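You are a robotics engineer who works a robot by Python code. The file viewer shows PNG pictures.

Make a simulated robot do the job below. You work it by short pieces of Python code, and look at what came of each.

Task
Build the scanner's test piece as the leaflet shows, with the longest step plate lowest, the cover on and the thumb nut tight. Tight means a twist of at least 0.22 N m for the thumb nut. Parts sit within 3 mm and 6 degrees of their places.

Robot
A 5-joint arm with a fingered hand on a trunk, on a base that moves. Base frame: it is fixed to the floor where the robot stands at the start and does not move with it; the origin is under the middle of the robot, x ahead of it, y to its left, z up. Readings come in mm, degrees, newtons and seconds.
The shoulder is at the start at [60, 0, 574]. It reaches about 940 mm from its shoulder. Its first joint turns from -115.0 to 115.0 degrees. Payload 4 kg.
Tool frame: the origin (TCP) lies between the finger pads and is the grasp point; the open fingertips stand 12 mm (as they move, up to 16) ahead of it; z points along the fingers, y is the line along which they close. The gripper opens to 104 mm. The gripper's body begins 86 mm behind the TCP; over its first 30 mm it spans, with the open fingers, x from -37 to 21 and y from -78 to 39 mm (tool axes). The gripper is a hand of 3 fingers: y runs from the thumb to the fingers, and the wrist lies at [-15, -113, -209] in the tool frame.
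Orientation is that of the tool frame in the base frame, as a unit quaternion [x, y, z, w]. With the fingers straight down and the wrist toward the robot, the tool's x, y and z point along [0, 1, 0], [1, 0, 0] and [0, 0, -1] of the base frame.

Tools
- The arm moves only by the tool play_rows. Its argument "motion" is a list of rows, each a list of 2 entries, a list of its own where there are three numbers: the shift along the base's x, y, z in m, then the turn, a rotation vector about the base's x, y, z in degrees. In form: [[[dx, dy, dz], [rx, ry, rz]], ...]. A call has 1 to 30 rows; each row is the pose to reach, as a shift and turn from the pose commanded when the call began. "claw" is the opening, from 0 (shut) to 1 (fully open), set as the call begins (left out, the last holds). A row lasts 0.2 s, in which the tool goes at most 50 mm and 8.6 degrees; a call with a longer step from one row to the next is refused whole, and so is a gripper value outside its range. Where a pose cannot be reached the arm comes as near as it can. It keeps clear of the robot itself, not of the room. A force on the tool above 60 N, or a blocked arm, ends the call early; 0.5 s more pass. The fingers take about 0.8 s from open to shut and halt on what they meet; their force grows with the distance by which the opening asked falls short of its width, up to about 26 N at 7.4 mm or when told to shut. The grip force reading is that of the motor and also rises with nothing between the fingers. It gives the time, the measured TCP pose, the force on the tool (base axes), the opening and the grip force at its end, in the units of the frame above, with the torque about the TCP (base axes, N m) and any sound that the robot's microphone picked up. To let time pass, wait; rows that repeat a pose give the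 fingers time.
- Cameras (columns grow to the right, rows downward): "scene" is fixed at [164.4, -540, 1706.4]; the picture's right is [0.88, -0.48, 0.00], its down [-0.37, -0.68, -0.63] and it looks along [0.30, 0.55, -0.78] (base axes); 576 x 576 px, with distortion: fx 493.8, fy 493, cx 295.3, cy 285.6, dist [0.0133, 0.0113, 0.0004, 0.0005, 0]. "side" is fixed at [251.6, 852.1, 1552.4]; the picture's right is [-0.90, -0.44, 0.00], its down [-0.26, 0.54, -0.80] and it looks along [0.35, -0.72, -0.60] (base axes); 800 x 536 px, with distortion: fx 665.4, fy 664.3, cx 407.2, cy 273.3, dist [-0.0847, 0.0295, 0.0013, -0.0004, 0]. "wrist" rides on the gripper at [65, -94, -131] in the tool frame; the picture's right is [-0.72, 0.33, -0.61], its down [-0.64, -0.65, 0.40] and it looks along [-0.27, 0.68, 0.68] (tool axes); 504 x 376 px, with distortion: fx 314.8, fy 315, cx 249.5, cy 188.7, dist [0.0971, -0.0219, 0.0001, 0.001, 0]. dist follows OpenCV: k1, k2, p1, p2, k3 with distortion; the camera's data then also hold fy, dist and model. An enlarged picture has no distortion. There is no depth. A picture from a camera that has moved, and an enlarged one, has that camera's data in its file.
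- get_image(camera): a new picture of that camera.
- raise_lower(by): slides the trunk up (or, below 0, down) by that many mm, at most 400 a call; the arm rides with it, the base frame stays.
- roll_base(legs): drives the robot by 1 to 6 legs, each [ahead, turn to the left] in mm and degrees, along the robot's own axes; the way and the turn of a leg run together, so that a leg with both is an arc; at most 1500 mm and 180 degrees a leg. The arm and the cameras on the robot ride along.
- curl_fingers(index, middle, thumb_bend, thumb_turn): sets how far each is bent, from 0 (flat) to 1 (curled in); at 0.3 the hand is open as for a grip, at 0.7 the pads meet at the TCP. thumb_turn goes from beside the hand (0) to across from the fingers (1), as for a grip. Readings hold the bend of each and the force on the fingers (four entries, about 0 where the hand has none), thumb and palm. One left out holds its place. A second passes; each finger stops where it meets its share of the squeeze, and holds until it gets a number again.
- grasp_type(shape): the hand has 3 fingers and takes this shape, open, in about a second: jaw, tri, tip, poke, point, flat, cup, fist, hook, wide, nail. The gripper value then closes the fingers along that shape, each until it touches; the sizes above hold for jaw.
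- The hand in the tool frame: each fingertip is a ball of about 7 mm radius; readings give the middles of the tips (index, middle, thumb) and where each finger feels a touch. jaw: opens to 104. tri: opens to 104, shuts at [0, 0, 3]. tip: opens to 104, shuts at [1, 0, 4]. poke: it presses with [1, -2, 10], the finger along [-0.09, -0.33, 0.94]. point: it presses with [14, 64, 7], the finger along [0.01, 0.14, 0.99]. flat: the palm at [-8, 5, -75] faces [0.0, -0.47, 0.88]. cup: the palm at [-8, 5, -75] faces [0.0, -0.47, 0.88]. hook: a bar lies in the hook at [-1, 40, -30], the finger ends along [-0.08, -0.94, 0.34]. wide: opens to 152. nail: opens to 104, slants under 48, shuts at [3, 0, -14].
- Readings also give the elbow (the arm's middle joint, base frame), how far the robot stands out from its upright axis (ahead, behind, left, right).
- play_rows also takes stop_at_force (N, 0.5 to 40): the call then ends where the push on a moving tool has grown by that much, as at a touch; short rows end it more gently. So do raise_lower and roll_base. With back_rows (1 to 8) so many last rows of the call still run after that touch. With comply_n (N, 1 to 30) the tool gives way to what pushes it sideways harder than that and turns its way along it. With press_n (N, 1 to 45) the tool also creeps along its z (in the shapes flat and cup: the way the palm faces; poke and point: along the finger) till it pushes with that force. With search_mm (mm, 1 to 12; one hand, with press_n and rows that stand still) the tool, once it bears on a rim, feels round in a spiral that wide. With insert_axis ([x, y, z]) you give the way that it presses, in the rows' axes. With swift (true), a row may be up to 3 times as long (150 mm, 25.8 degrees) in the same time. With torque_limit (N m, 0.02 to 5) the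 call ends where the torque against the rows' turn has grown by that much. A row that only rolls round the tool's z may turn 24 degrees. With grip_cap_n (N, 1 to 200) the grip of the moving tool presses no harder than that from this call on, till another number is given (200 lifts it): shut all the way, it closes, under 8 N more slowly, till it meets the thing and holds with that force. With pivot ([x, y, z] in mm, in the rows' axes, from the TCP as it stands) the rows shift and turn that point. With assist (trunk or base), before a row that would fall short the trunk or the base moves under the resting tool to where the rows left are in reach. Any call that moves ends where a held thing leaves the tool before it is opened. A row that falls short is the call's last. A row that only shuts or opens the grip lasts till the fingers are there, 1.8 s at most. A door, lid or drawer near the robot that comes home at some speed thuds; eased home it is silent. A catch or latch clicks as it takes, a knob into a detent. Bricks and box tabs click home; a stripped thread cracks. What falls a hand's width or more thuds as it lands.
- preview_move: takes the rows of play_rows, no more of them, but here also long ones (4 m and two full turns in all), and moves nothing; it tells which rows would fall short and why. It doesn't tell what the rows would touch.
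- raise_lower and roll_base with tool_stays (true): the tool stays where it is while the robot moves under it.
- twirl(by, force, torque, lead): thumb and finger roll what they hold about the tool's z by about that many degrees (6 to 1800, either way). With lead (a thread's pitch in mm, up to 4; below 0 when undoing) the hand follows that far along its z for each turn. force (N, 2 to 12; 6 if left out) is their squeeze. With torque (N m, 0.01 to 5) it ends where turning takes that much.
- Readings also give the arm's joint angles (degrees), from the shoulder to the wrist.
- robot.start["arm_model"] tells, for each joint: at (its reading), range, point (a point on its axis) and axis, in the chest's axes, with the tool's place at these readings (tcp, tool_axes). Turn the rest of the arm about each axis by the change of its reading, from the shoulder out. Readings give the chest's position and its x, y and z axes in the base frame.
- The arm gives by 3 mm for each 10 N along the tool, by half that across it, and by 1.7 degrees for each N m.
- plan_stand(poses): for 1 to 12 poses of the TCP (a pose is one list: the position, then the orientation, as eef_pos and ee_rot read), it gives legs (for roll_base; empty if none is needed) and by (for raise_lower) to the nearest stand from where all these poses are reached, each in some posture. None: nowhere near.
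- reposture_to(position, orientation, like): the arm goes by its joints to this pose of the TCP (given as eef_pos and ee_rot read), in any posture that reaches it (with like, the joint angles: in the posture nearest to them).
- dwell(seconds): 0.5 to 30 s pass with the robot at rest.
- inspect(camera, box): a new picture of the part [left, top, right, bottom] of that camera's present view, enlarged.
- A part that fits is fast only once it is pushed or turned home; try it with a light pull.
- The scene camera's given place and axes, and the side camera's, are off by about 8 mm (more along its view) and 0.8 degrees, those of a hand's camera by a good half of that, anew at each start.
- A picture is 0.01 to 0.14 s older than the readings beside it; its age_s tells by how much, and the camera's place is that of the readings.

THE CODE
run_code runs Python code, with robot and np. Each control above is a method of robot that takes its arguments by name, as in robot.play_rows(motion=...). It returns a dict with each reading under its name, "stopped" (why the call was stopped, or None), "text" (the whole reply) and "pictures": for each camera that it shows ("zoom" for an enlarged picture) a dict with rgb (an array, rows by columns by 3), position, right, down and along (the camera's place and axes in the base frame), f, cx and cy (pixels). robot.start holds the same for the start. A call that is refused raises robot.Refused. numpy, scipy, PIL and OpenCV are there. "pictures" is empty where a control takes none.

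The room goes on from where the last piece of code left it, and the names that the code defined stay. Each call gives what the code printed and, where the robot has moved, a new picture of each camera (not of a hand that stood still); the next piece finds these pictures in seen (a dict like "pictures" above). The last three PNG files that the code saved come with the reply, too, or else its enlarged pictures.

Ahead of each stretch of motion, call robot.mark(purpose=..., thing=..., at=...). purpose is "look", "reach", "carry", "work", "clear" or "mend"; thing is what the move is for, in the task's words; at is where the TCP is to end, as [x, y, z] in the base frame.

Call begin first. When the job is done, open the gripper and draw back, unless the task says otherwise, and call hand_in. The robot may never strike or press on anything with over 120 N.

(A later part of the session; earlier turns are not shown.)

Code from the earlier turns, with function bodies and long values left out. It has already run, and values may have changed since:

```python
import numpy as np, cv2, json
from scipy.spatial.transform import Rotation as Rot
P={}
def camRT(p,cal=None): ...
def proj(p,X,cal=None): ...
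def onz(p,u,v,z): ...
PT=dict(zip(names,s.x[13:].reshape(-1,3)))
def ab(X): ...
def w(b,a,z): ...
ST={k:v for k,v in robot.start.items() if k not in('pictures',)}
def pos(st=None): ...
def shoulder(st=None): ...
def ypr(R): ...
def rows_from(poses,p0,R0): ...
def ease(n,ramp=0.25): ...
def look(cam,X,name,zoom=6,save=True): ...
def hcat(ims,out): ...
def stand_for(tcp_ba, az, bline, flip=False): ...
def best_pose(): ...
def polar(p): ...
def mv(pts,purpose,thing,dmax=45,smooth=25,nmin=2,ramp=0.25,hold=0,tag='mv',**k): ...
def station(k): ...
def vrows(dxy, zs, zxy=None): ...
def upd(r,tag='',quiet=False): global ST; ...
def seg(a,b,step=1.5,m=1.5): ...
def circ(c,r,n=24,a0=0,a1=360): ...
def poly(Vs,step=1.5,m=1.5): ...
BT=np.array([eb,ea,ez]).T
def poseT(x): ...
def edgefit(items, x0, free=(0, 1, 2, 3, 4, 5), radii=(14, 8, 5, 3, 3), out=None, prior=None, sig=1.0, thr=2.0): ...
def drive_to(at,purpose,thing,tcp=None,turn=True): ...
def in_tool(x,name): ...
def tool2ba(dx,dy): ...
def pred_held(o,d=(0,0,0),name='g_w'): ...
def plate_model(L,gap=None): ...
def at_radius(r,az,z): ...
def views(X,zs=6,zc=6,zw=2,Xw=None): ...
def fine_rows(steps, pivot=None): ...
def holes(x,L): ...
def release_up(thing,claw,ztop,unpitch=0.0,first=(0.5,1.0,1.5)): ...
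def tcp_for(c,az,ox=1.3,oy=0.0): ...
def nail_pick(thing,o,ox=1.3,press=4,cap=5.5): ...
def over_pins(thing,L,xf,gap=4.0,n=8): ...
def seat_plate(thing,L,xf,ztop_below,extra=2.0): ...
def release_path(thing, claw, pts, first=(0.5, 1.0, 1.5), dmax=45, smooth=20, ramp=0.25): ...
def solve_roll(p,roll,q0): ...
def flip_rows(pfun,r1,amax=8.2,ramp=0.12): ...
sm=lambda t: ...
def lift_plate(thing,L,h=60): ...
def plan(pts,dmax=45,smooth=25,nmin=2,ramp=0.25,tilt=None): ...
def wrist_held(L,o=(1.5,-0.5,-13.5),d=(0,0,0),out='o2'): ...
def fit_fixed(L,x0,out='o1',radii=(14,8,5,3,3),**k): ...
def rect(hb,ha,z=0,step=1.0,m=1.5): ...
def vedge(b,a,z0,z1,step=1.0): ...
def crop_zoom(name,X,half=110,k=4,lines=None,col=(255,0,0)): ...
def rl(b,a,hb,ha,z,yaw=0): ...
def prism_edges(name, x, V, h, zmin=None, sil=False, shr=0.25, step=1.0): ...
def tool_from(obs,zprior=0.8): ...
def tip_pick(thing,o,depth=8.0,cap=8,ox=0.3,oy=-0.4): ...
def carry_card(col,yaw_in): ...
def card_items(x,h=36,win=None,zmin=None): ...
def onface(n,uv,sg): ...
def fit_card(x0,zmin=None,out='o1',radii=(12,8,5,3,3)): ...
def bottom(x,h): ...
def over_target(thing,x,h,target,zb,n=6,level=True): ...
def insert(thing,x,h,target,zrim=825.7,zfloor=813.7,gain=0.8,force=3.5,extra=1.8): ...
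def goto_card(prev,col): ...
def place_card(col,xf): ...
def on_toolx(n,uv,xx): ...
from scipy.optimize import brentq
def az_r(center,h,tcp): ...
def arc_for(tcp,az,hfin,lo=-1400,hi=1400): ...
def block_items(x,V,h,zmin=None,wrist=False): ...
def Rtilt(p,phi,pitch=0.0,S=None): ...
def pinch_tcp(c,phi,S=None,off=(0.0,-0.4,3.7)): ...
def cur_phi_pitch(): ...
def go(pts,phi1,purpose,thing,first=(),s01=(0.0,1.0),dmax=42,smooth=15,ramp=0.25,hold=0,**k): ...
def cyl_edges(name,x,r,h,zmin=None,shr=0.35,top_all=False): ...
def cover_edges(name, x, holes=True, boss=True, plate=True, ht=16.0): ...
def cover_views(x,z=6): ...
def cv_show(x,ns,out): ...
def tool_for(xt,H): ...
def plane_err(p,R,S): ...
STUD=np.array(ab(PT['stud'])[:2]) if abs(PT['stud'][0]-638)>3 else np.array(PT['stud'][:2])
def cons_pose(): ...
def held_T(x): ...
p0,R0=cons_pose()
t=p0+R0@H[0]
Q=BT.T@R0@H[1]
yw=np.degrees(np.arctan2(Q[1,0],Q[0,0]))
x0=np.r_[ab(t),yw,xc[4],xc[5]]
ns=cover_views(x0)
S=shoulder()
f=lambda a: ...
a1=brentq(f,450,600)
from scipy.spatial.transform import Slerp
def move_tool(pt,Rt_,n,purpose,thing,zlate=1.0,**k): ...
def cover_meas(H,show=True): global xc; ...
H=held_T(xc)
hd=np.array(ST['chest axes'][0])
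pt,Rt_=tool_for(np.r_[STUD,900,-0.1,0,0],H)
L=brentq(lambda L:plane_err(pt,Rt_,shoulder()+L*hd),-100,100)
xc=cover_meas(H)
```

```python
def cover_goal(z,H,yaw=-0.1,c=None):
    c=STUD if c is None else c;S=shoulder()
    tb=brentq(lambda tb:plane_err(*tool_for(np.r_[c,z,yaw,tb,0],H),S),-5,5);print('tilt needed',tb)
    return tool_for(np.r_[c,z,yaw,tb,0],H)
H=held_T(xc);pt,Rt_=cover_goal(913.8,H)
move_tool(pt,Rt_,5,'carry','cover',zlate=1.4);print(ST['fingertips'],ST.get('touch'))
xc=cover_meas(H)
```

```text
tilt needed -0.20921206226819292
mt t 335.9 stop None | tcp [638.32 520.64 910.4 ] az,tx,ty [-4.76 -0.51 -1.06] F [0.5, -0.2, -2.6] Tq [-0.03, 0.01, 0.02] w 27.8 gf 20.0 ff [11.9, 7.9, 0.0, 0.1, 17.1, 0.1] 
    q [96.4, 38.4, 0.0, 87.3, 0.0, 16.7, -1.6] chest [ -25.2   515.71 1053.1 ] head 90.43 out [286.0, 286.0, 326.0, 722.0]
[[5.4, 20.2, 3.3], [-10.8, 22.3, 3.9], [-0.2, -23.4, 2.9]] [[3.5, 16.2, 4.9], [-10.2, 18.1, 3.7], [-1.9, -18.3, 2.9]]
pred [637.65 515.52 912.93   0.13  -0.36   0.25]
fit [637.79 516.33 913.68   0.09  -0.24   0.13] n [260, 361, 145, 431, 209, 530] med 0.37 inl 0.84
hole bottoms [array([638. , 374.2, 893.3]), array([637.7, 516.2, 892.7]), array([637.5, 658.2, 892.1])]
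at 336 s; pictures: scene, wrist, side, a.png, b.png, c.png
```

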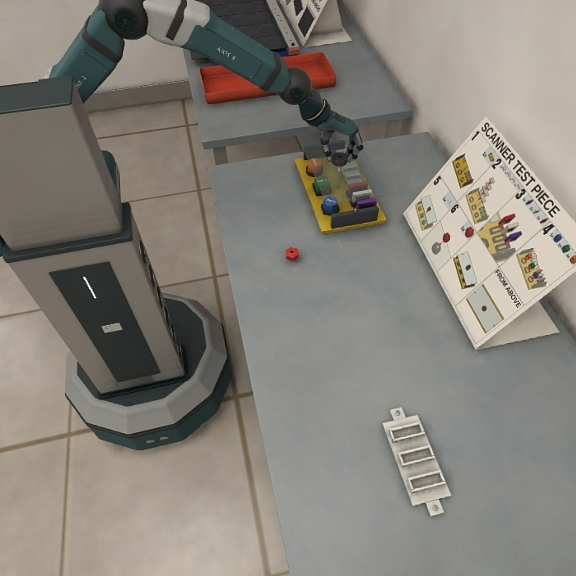

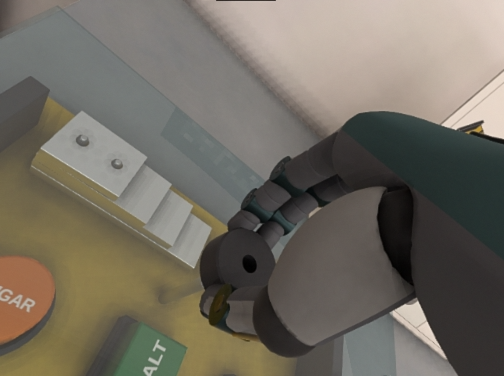

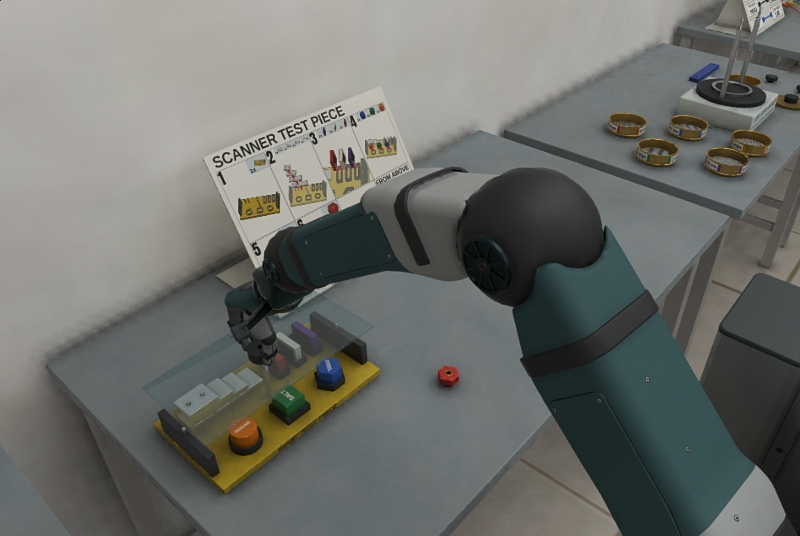

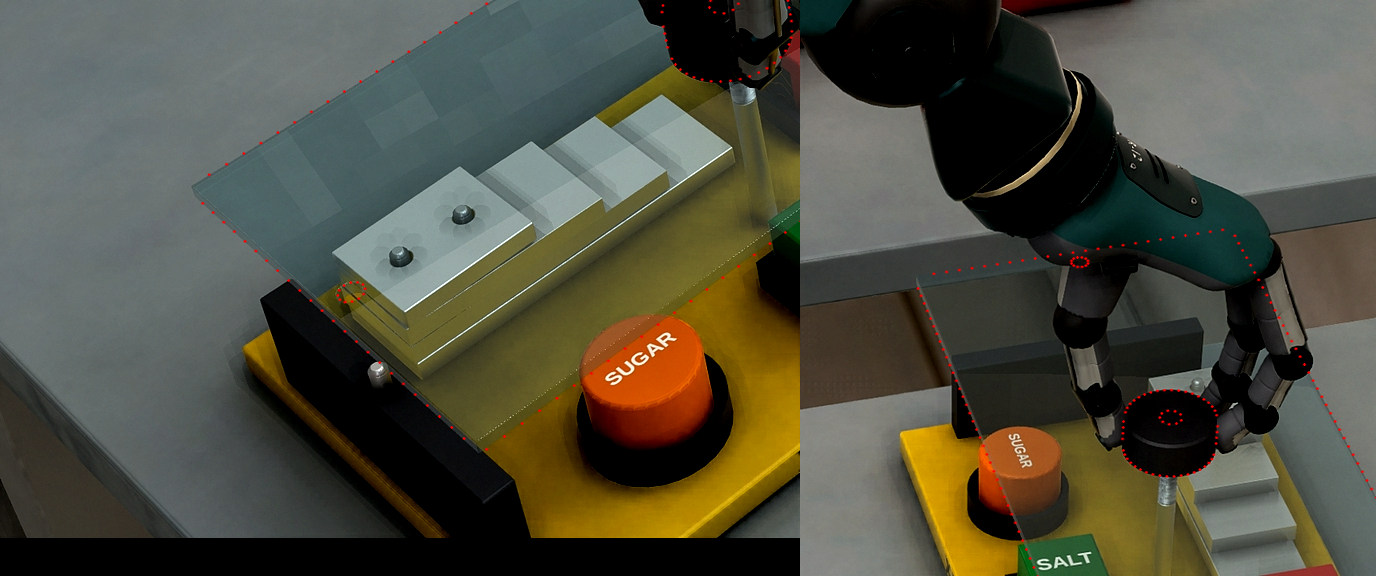

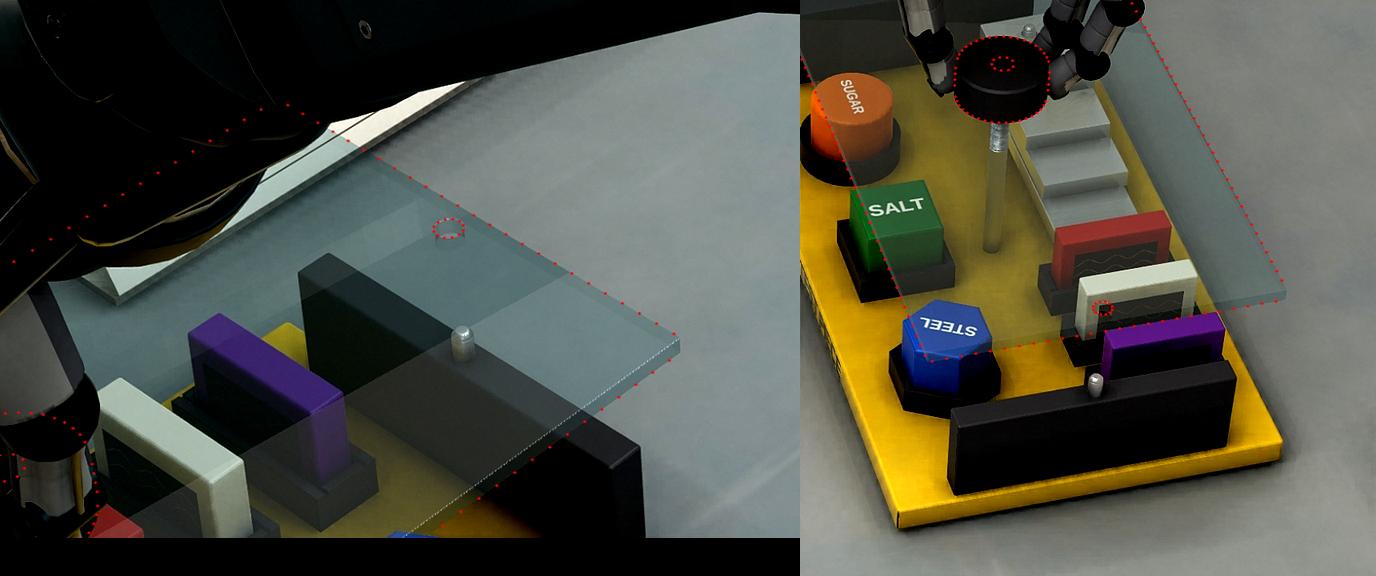

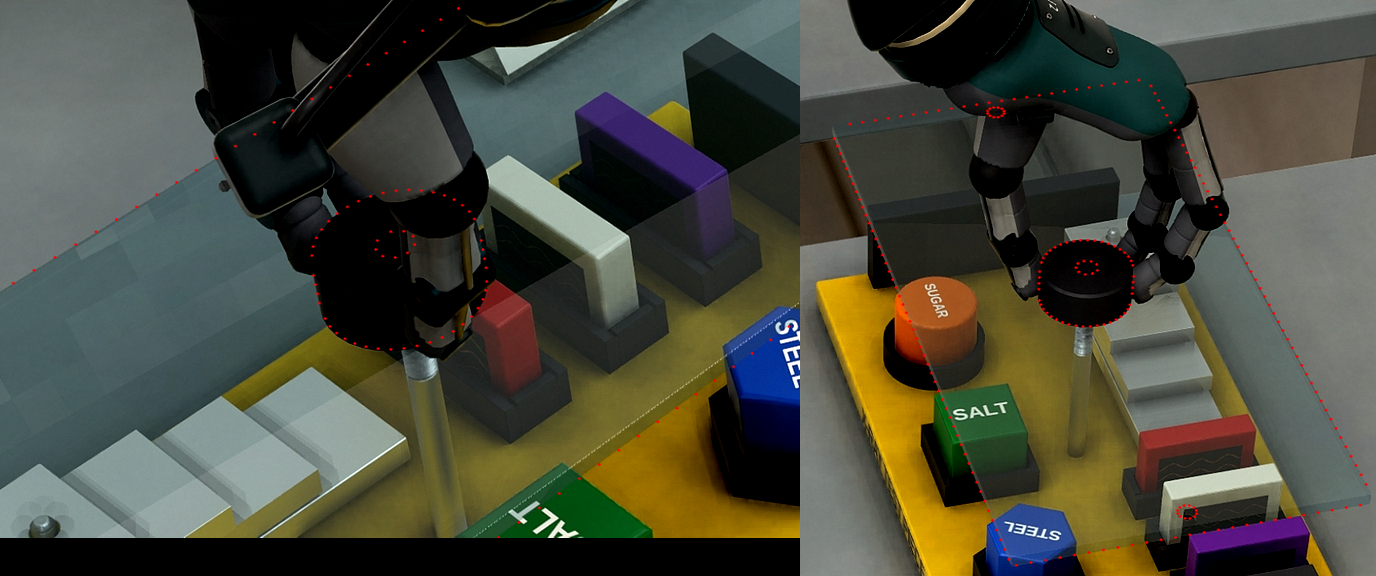

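```python
H=held_T(xc);d=(0.2,-1.0)
zs=[0.8,2.4,4,5.6,7.5,10,13.5,17,20.5,23.5,25.5,26.3]
z0=best_pose()[0][2];robot.mark(purpose='carry',thing='cover',at=[float(v) for v in pos()+[0,0,-26.3]])
upd(robot.play_rows(motion=fine_rows([(d[0],d[1],-z,0) for z in zs]),stop_at_force=4),'insert');print(best_pose()[0][2]-z0,ST['fingertips'],ST.get('touch'))
xc=cover_meas(H)
```

```text
insert t 338.8 stop stopped in row 12: the force on the tool changed by as much as was asked; the commanded pose now lies on the row's line, as far along as the tool got | tcp [638.9  519.25 888.7 ] az,tx,ty [-4.76 -0.51 -1.06] F [0.4, -0.3, -1.1] Tq [0.0, 0.01, 0.02] w 27.8 gf 20.2 ff [12.0, 8.5, 0.1, 0.1, 17.8, 0.0] 
    q [96.5, 40.6, 0.0, 87.6, 0.0, 14.3, -1.7] chest [ -25.38  516.38 1053.2 ] head 90.43 out [286.0, 286.0, 326.0, 723.0]
-21.830642159232752 [[5.4, 20.2, 3.3], [-10.8, 22.3, 3.9], [-0.2, -23.4, 2.9]] [[4.3, 16.0, 3.9], [-10.4, 17.6, 4.0], [-1.3, -17.5, 2.8]]
pred [639.04 515.33 891.85  -0.    -0.27   0.05]
fit [638.6  514.51 891.98   0.01  -0.24   0.3 ] n [254, 369, 150, 425, 217, 533] med 0.4 inl 0.82
hole bottoms [array([638.5, 372.4, 871.6]), array([638.5, 514.4, 871. ]), array([638.5, 656.4, 870.4])]
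at 339 s; pictures: scene, wrist, side, a.png, b.png, c.png
```

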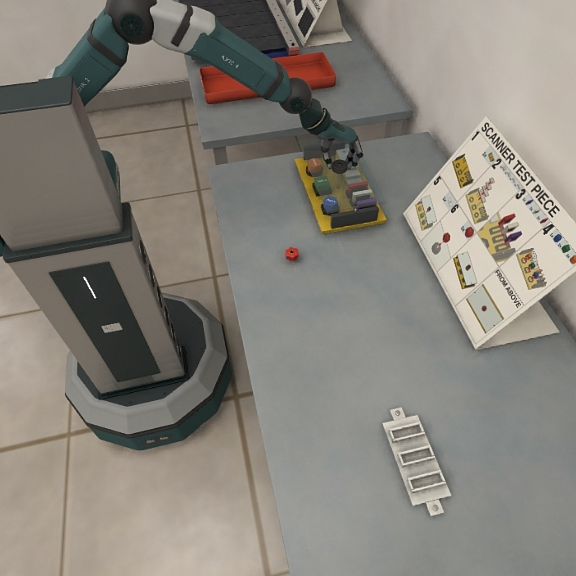

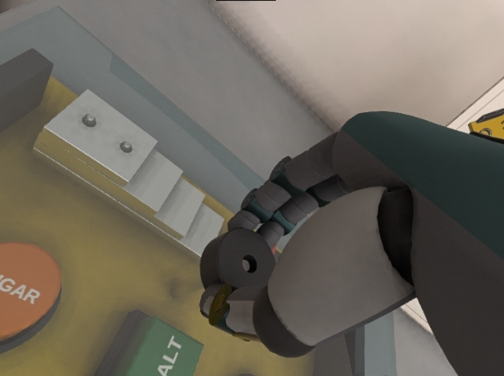

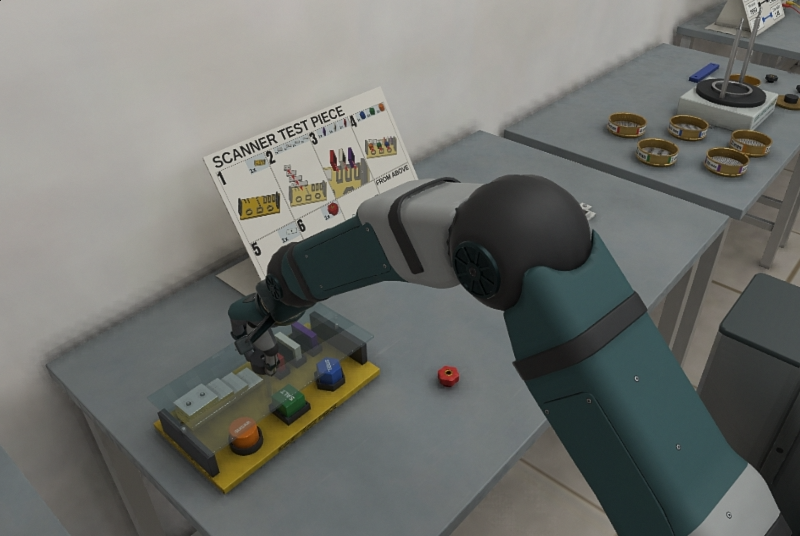

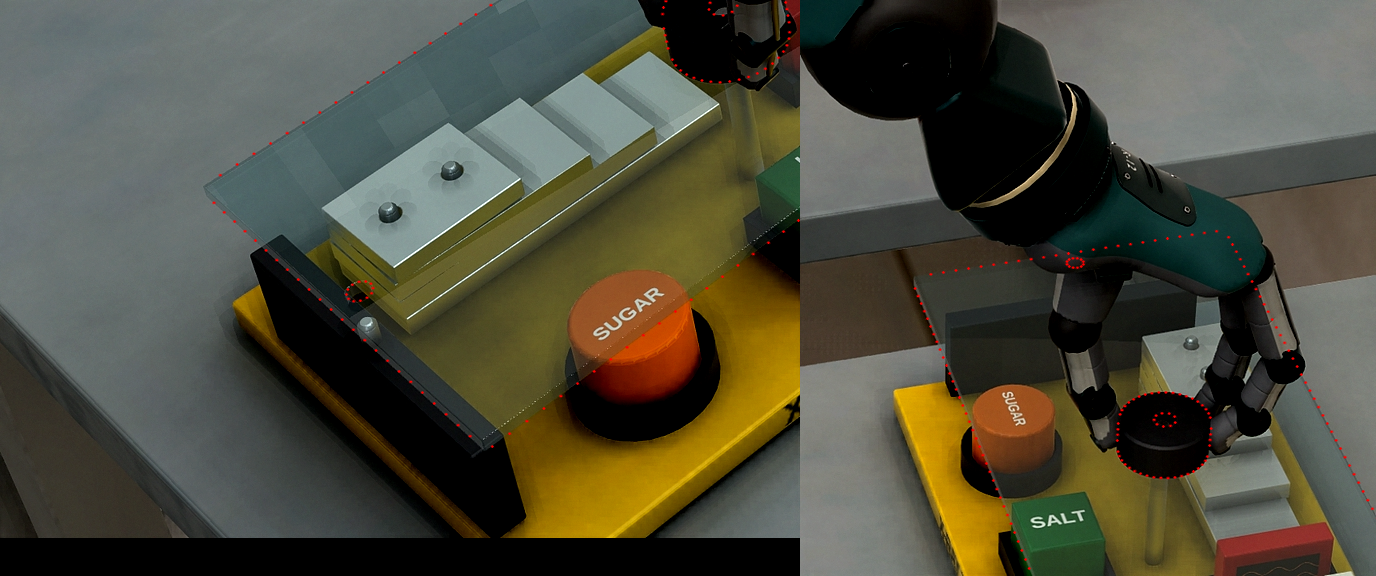

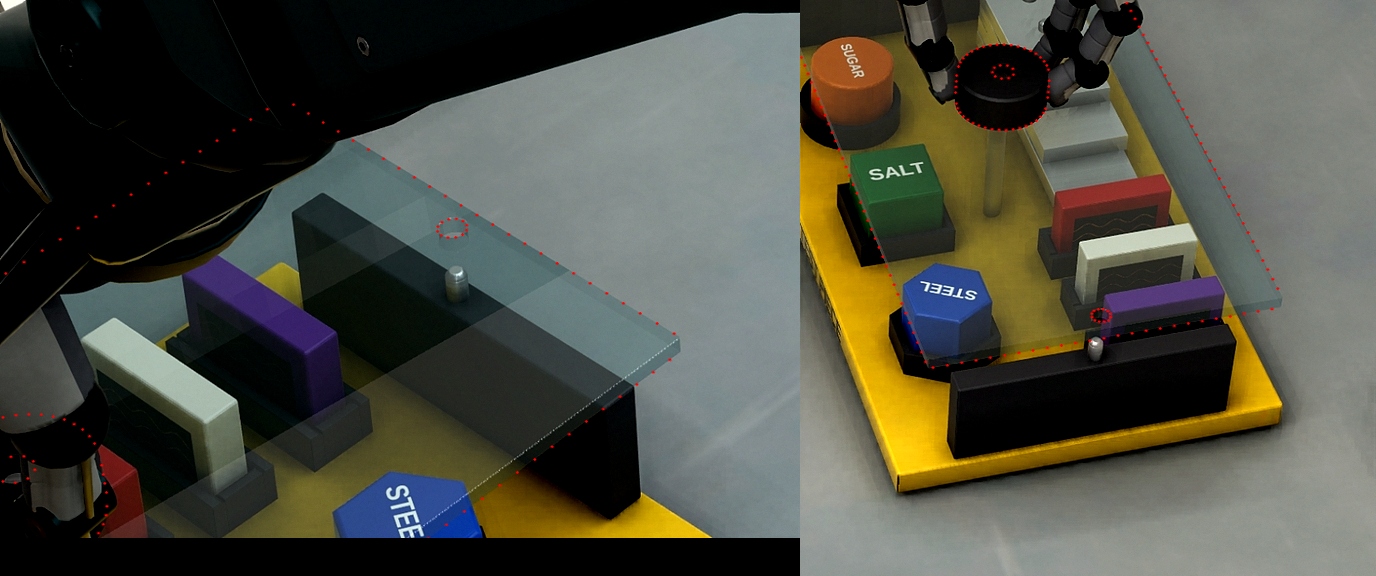

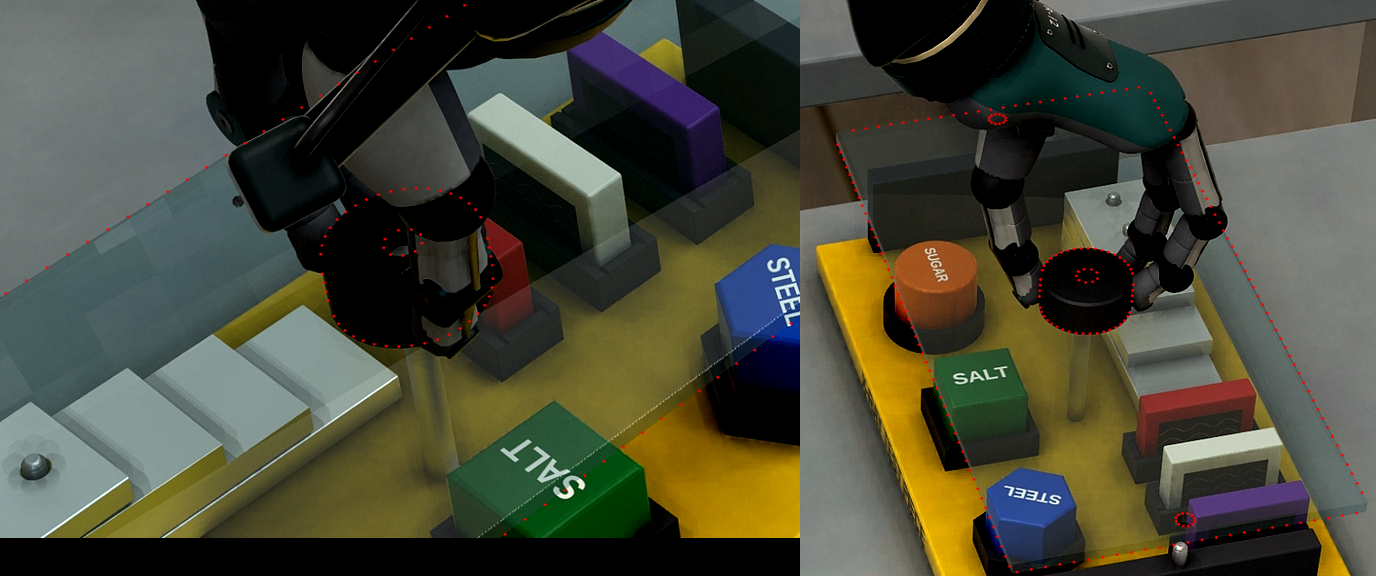

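```python
H=held_T(xc);d=(-0.7,0.7)
zs=[0.6,2.5,4.5,6.5,8,9.5,11,12.7,14.4,15.8,17,18,18.8]
z0=best_pose()[0][2];robot.mark(purpose='carry',thing='cover',at=[float(v) for v in pos()+[0,0,-17]])
upd(robot.play_rows(motion=fine_rows([(d[0],d[1],-z,0) for z in zs]),stop_at_force=6),'insert');print(best_pose()[0][2]-z0,ST['fingertips'],ST.get('touch'))
xc=cover_meas(H)
```

```text
insert t 341.5 stop None | tcp [637.74 520.49 872.7 ] az,tx,ty [-4.76 -0.51 -1.06] F [0.4, -0.4, -0.9] Tq [0.01, -0.01, 0.01] w 27.8 gf 20.0 ff [11.5, 8.5, 0.1, 0.0, 17.2, 0.0] 
    q [96.5, 42.0, 0.0, 88.3, 0.0, 12.1, -1.7] chest [ -25.48  516.36 1053.3 ] head 90.43 out [286.0, 286.0, 326.0, 722.0]
-17.102020177542272 [[5.4, 20.2, 3.3], [-10.8, 22.3, 3.9], [-0.2, -23.4, 2.9]] [[4.1, 15.5, 4.3], [-9.6, 18.2, 4.0], [-1.0, -18.4, 3.5]]
pred [637.39 514.94 874.87   0.04  -0.25   0.28]
fit [637.41 514.85 874.71  -0.02  -0.02   0.18] n [262, 359, 156, 426, 207, 524] med 0.41 inl 0.81
hole bottoms [array([637.3, 372.8, 853.8]), array([637.3, 514.8, 853.7]), array([637.4, 656.8, 853.7])]
at 342 s; pictures: scene, wrist, side, a.png, b.png, c.png
```

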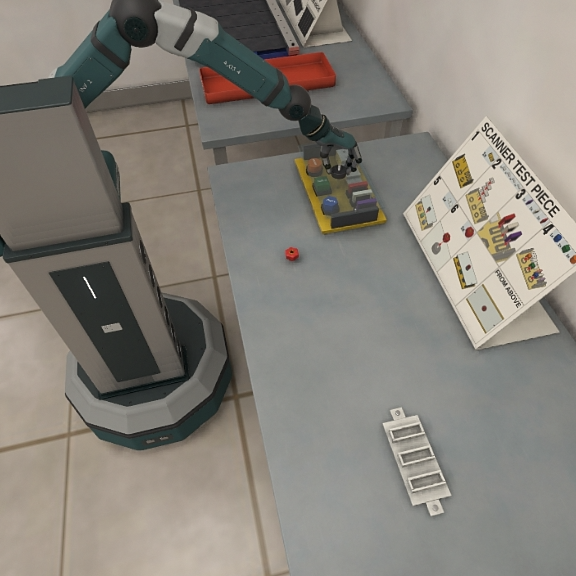

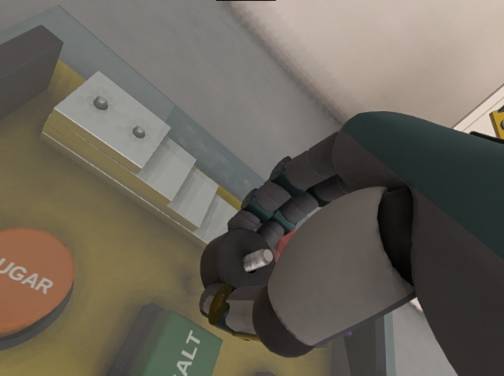

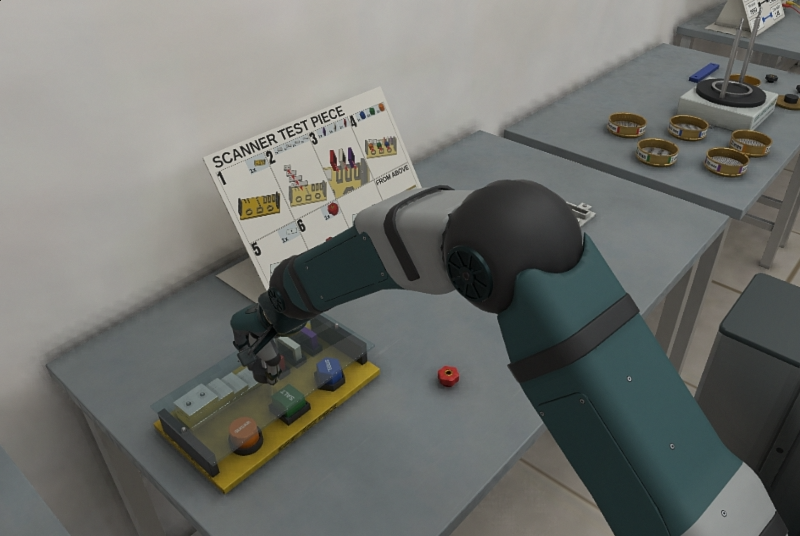

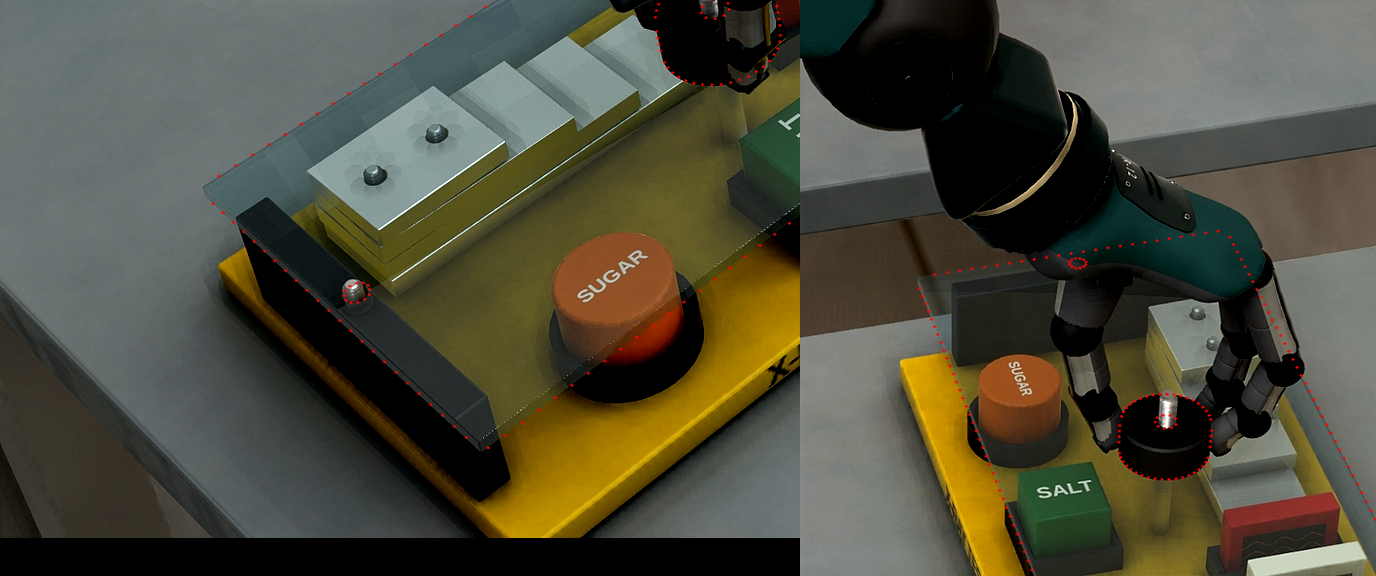

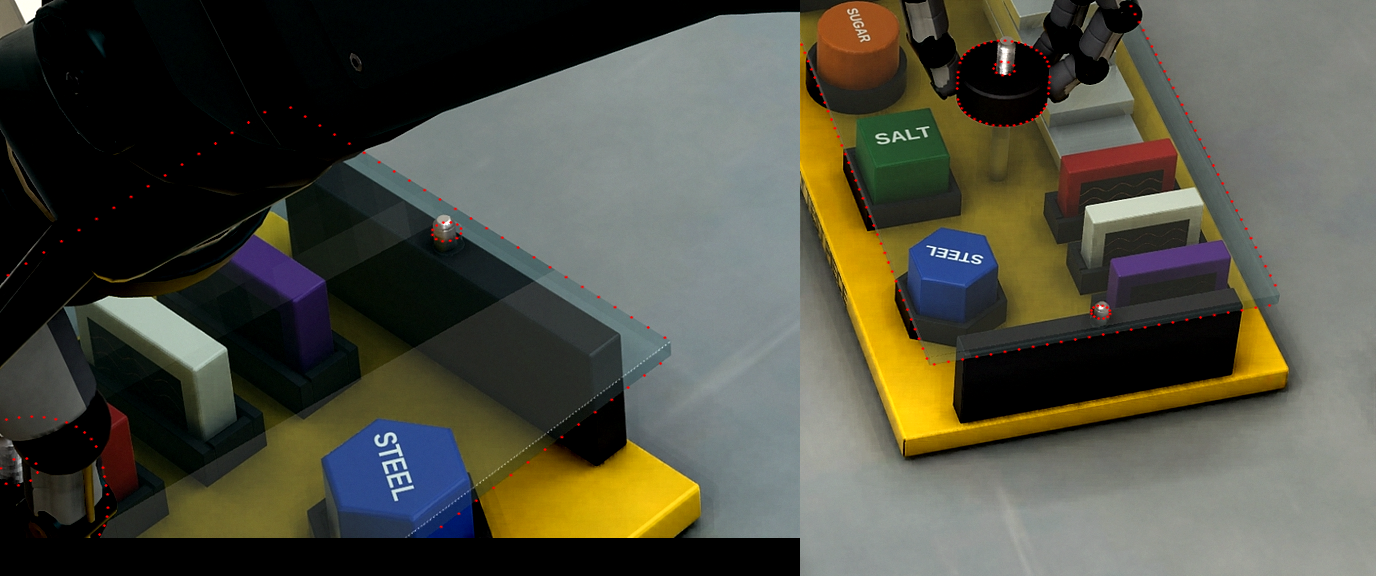

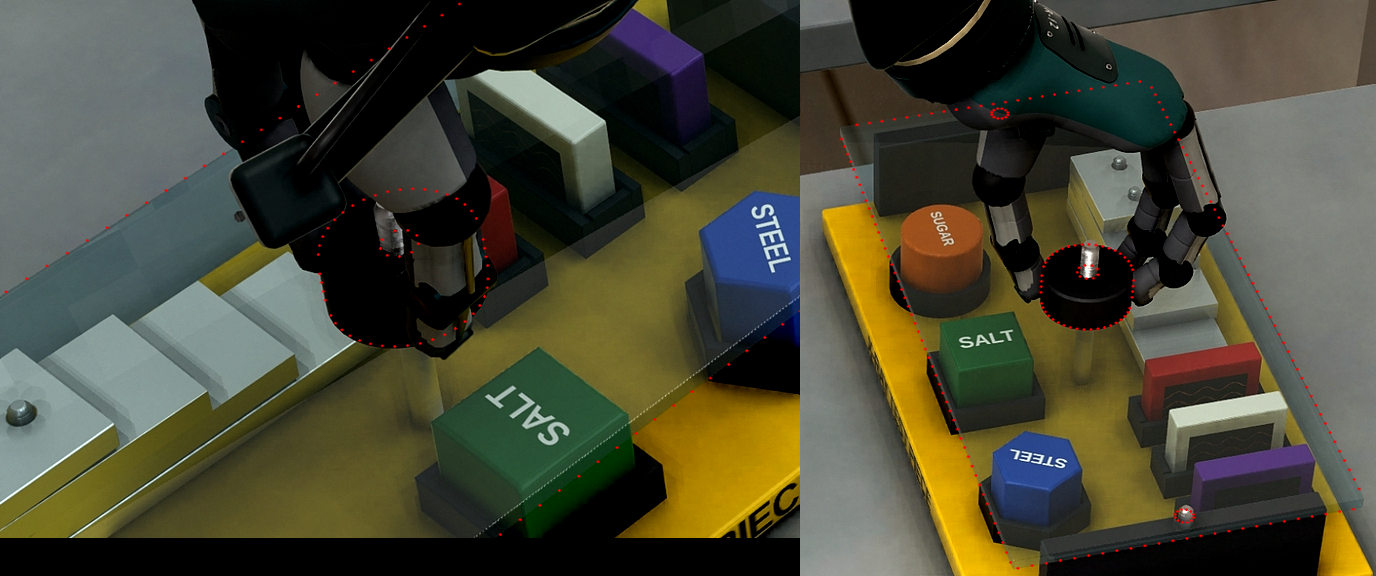

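```python
print(ST["joints allow a turn about the tool's z of"]);print(ST['text'][:1500])
NUT=ab(PT['nut']);print(NUT)
look('side',w(NUT[0],NUT[1],812),'n_s',6,False);look('scene',w(NUT[0],NUT[1],812),'n_c',6,False)
def cz(n,X,half,scale):
    u,v=proj(P[n],X);u0,v0=int(u-half),int(v-half);im=P[n]['rgb'][max(0,v0):v0+2*half,max(0,u0):u0+2*half]
    return cv2.resize(im,None,fx=scale,fy=scale,interpolation=cv2.INTER_CUBIC),(u0,v0)
A,oa=cz('n_s',w(NUT[0],NUT[1],812),90,4);B,ob=cz('n_c',w(NUT[0],NUT[1],812),60,6);print(oa,ob)
hcat([A,B],'v')
```

```text
[0.0, 0.0]
time: 341.5
eef_pos: [750.9, 337.3, 872.7]
ee_rot: [0.818, 0.575, -0.005, 0.009]
force: [0.4, -0.4, -0.9]
wrist_torque: [0.01, -0.01, 0.01]
width: 27.8
gripper_force: 20.0
shape: jaw
bend: [0.6, 0.59, 0.58, 1.0]
finger forces: [11.5, 8.5, 0.1, 0.0, 17.2, 0.0]
fingertips: [[5.4, 20.2, 3.3], [-10.8, 22.3, 3.9], [-0.2, -23.4, 2.9]]
touch: [[4.1, 15.5, 4.3], [-9.6, 18.2, 4.0], [-1.0, -18.4, 3.5]]
joint angles: [96.5, 42.0, 0.0, 88.3, 0.0, 12.1, -1.7]
elbow: [363.6, 469.0, 1279.1]
joints allow a turn about the tool's z of: [0.0, 0.0]
trunk travel left (down, up): [-567.0, 423.0]
robot x, y, heading: [109.1, 504.1, 75.3]
stands out: [286.0, 286.0, 326.0, 722.0]
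chest position: [109.3, 505.3, 1053.3]
chest axes: [[0.252, 0.9677, 0.0], [-0.9677, 0.252, 0.0001], [0.0001, 0.0, 1.0]]
[461.46 308.44 821.54]
(307, 177) (226, 230)
at 342 s; pictures: v.png
```

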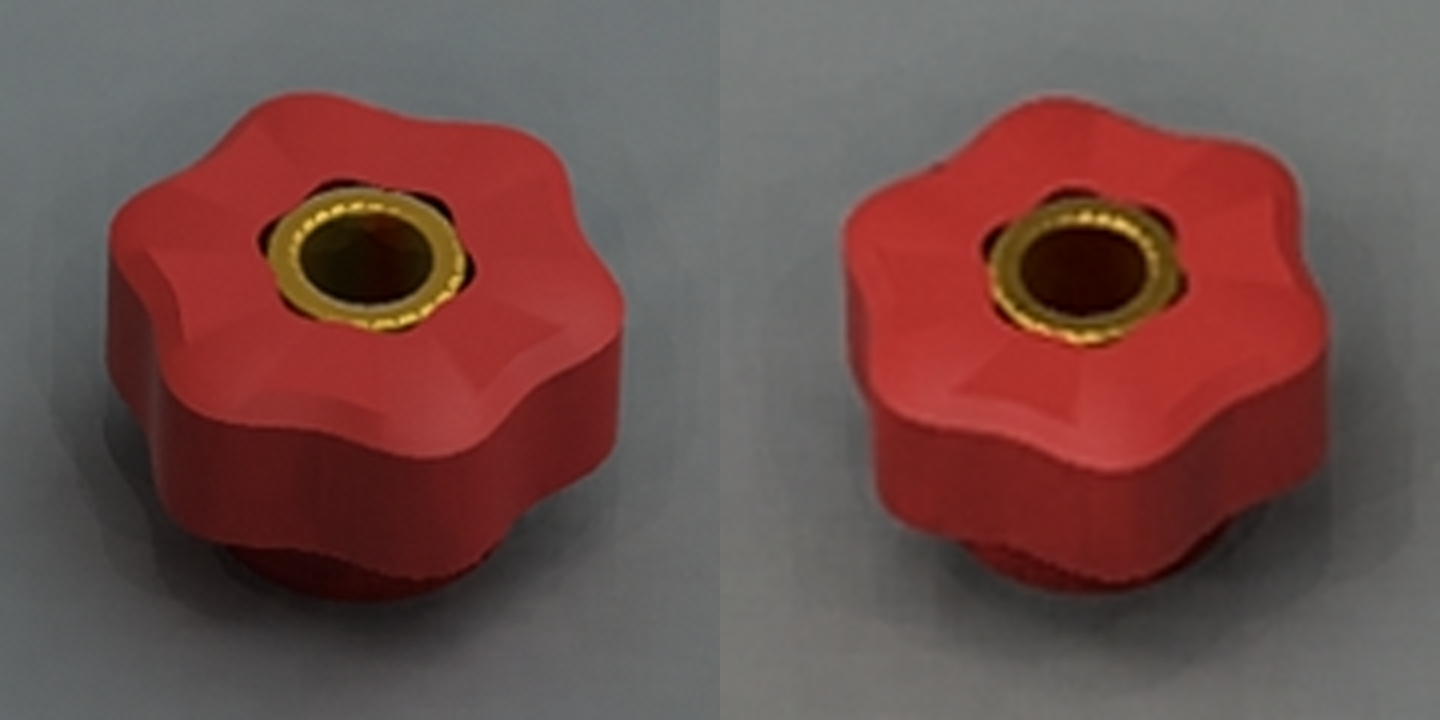

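```python
c=np.array(NUT[:2])
for n,o,sc,pts in(('n_s',oa,4,[(300,92),(530,135),(624,310),(445,457),(185,412),(110,235),(420,118),(578,235),(525,392),(315,434),(152,320),(205,160)]),('n_c',ob,6,[(1055-720,96),(1280-720,165),(1328-720,335),(1130-720,473),(890-720,415),(843-720,232)])):
    for u,v in pts:
        X=ab(onz(P[n],o[0]+(u+0.5)/sc-0.5,o[1]+(v+0.5)/sc-0.5,819.8));d=X[:2]-c;print(n,round(float(np.hypot(*d)),1),round(float(np.degrees(np.arctan2(d[1],d[0]))),1),round(float(np.degrees(np.arctan2(d[1],d[0]))%60),1))
```

```text
n_s 17.6 -37.1 22.9
n_s 17.4 -89.4 30.6
n_s 16.8 -148.3 31.7
n_s 16.5 146.4 26.4
n_s 17.0 85.4 25.4
n_s 17.0 27.3 27.3
n_s 15.4 -64.6 55.4
n_s 14.5 -122.7 57.3
n_s 14.1 175.1 55.1
n_s 14.4 115.4 55.4
n_s 14.5 55.7 55.7
n_s 14.9 -6.3 53.7
n_c 17.6 83.4 23.4
n_c 17.1 26.7 26.7
n_c 16.8 -28.7 31.3
n_c 16.9 -92.9 27.1
n_c 17.1 -152.3 27.7
n_c 17.0 148.5 28.5
at 342 s; pictures: none, as the robot has not moved
```

```python
azn=-3.0;t=tcp_for(NUT[:2],azn,0.3,-0.4);a_st,r=stand_for(t,azn,-25.0);print(t,a_st,r)
p=ab(best_pose()[0]);hov=at_radius(r,azn+0.43,872);print(hov)
go([(p[0],p[1],897),(p[0]-25,p[1]+1,916),(hov[0]+45,hov[1]-3,905),hov],0.0,'clear','cover',first=(0.5,1.0,1.5),dmax=40,smooth=14,claw=0.55)
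robot.mark(purpose='reach',thing='thumb nut',at=[float(v) for v in w(t[0],t[1],872)])
upd(robot.grasp_type(shape='tip'),'tip')
drive_to(a_st,'reach','thumb nut',tcp=(t[0],t[1],872))
print(ST['fingertips'])
def nut_edges(name,x,H=22.2,hs=13.0,zmin=None):
    # x: top centre, yaw = direction of a hollow
    t,R=poseT(x);cam=R.T@(camRT(P[name])[1]-t);th=np.linspace(0,2*np.pi,120,endpoint=False);rr=15.75-1.25*np.cos(6*th)
    Q=np.c_[rr*np.cos(th),rr*np.sin(th)];T=np.roll(Q,-1,0)-np.roll(Q,1,0);T/=np.linalg.norm(T,axis=1)[:,None];N=np.c_[T[:,1],-T[:,0]]
    v=cam[:2]/np.linalg.norm(cam[:2]);far=(Q@v<-3);near=(Q@v>3)
    E=[np.c_[Q[far],np.full(far.sum(),-1.6),T[far],np.zeros(far.sum())],np.c_[Q[near],np.full(near.sum(),-hs),T[near],np.zeros(near.sum())]]
    s=np.linspace(0,2*np.pi,24,endpoint=False);E.append(np.c_[4.4*np.cos(s),4.4*np.sin(s),0*s,-np.sin(s),np.cos(s),0*s])
    side=Q@np.array([-v[1],v[0]])
    for i in(side.argmax(),side.argmin()): E.append(seg(np.r_[Q[i],-2],np.r_[Q[i],-hs],1.0,1.0))
    return np.concatenate(E)
views(w(NUT[0],NUT[1],812),zw=3)
xn=np.r_[NUT,-3,0,0]
xn=edgefit([(n,nut_edges(n,xn)) for n in('g_s','g_c')],xn,free=(0,1,2,3),radii=(8,5,3))
xw=edgefit([('g_w',nut_edges('g_w',xn))],xn,free=(0,1,2,3),radii=(12,8,5,3),prior=[5,5,1,5,5,5]);print(in_tool(xw,'g_w'),in_tool(xn,'g_w'))
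edgefit([(n,nut_edges(n,xn)) for n in('g_s','g_c','g_w')],xn,free=(3,),radii=(3,),out='f')
```

```text
[461.84 308.12] 258.55159219726113 486.71779881604283
(np.float64(460.97343419003806), np.float64(569.575137183401), 872)
go t 345.1 stop None | tcp [459.34 569.09 871.4 ] az,tx,ty [-2.63 -0.16  0.02] F [0.1, -0.8, 0.5] Tq [-0.01, -0.01, -0.01] w 57.6 gf 0.0 ff [0.0, 0.1, 0.0, 0.1, 0.1, 0.0] 
    q [93.0, 19.7, 0.0, 128.1, 0.0, -5.0, 0.1] chest [ -25.48  516.36 1053.2 ] head 90.43 out [286.0, 286.0, 326.0, 553.0]
tip t 346.0 stop None | tcp [459.43 569.11 871.5 ] az,tx,ty [-2.63 -0.16  0.02] F [0.1, 0.6, -0.3] Tq [0.0, 0.01, 0.0] w 93.0 gf 0.0 ff [0.0, 0.0, 0.0, 0.0, 0.1, 0.0] 
    q [93.0, 19.7, 0.0, 128.0, 0.0, -4.9, 0.1] chest [ -25.57  516.33 1053.2 ] head 90.43 out [286.0, 286.0, 326.0, 552.0]
drive t 348.0 stop None | tcp [461.13 307.5  871.7 ] az,tx,ty [-3.11  0.    0.  ] F [0.4, 0.1, -0.6] Tq [-0.02, -0.04, 0.01] w 93.1 gf 0.0 ff [0.1, 0.0, 0.0, 0.1, 0.0, 0.0] 
    q [92.9, 19.7, 0.0, 128.0, 0.0, -4.9, 0.1] chest [ -23.99  257.49 1053.8 ] head 90.02 out [286.0, 286.0, 326.0, 552.0]
[[0.1, 58.6, 1.9], [-9.1, -2.5, -47.2], [0.3, -59.2, 2.2]]
fit [461.51 308.46 822.12  -3.95   0.     0.  ] n [146, 146] med 0.31 inl 0.95
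fit [462.31 307.51 820.95  -3.8    0.     0.  ] n [145] med 0.32 inl 0.94
(array([ 1.64,  0.54, 50.55]), array([-0.15,  0.06, -0.83])) (array([ 2.55, -0.31, 49.39]), array([-0.15,  0.06, -0.97]))
fit [461.51 308.46 822.12  -4.26   0.     0.  ] n [148, 146, 117] med 0.45 inl 0.77
at 348 s; pictures: scene, wrist, side, f.png
```

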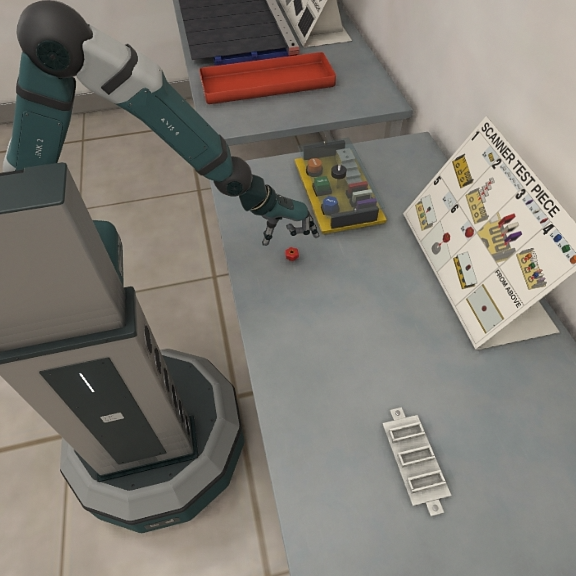

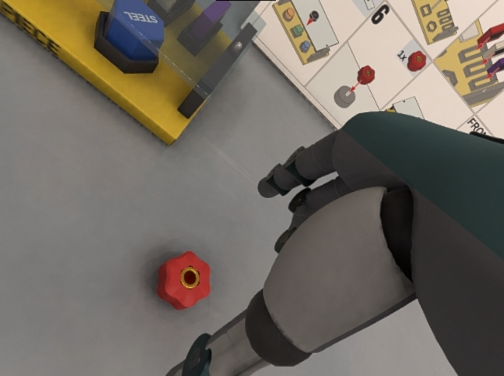

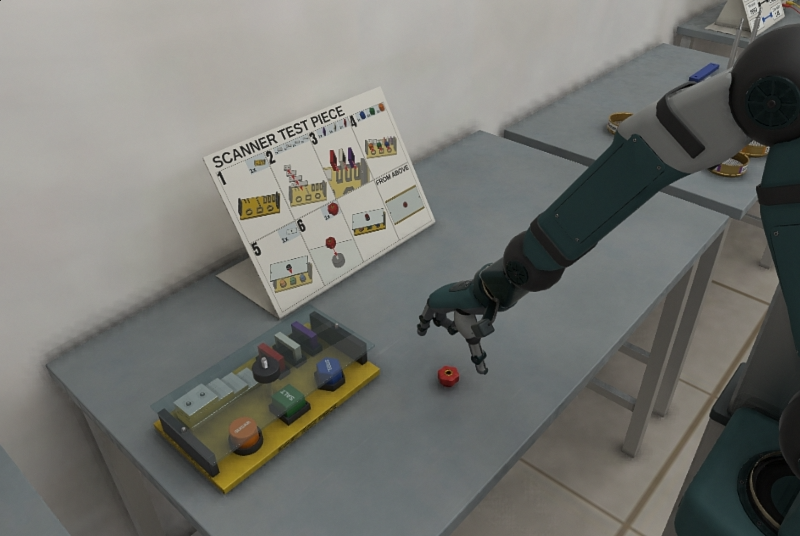

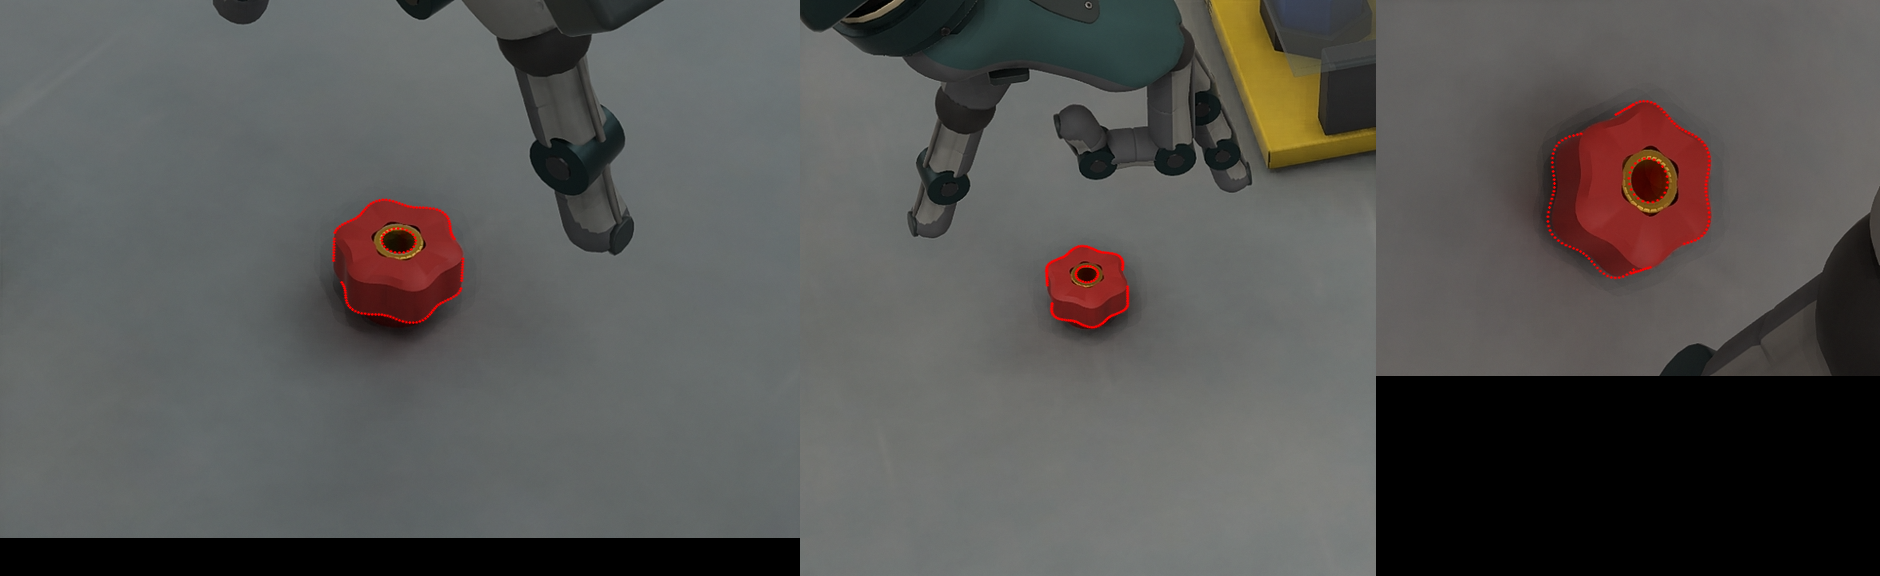

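```python
o=np.array([1.7,0.3,50.0]);p0=ab(best_pose()[0]);dxy=tool2ba(o[0]-0.3,o[1]+0.4);dz=-(o[2]+3.7)
fs=ease(8,0.4);rows=fine_rows([(dxy[0]*min(1,3*f),dxy[1]*min(1,3*f),dz*f,0) for f in fs])
robot.mark(purpose='reach',thing='thumb nut',at=[float(v) for v in w(p0[0]+dxy[0],p0[1]+dxy[1],p0[2]+dz)])
upd(robot.play_rows(motion=rows,claw=0.45),'down');print(ST['fingertips'],ST.get('touch'))
views(w(NUT[0],NUT[1],812),zw=3)
xw=edgefit([('g_w',nut_edges('g_w',xn))],xn,free=(0,1,2,3),radii=(14,8,5,3),prior=[5,5,1,5,5,5]);print(in_tool(xw,'g_w'),in_tool(xn,'g_w'))
edgefit([(n,nut_edges(n,xn)) for n in('g_s','g_c','g_w')],xn,free=(3,),radii=(3,),out='f')
```

```text
down t 352.6 stop None | tcp [462.22 308.83 818.3 ] az,tx,ty [-2.95 -0.07  0.09] F [0.2, 1.1, 0.4] Tq [0.03, 0.0, 0.01] w 45.9 gf 0.1 ff [0.0, 0.0, 0.1, 0.0, 0.0, 0.1] 
    q [92.8, 28.0, 0.0, 127.9, 0.0, -13.0, 0.2] chest [ -23.9   257.51 1053.5 ] head 90.04 out [286.0, 286.0, 326.0, 538.0]
[[2.1, 29.8, 3.9], [-8.6, -3.3, -46.4], [-0.6, -30.7, 4.0]] None
fit [462.48 307.58 820.35  -3.79   0.     0.  ] n [144] med 0.37 inl 0.91
(array([ 0.19,  0.02, -2.26]), array([-0.27,  0.13, -0.88])) (array([ 1.02, -0.99, -4.03]), array([-0.27,  0.13, -1.03]))
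fit [461.51 308.46 822.12  -4.11   0.     0.  ] n [148, 132, 142] med 0.49 inl 0.74
at 353 s; pictures: scene, wrist, side, f.png
```

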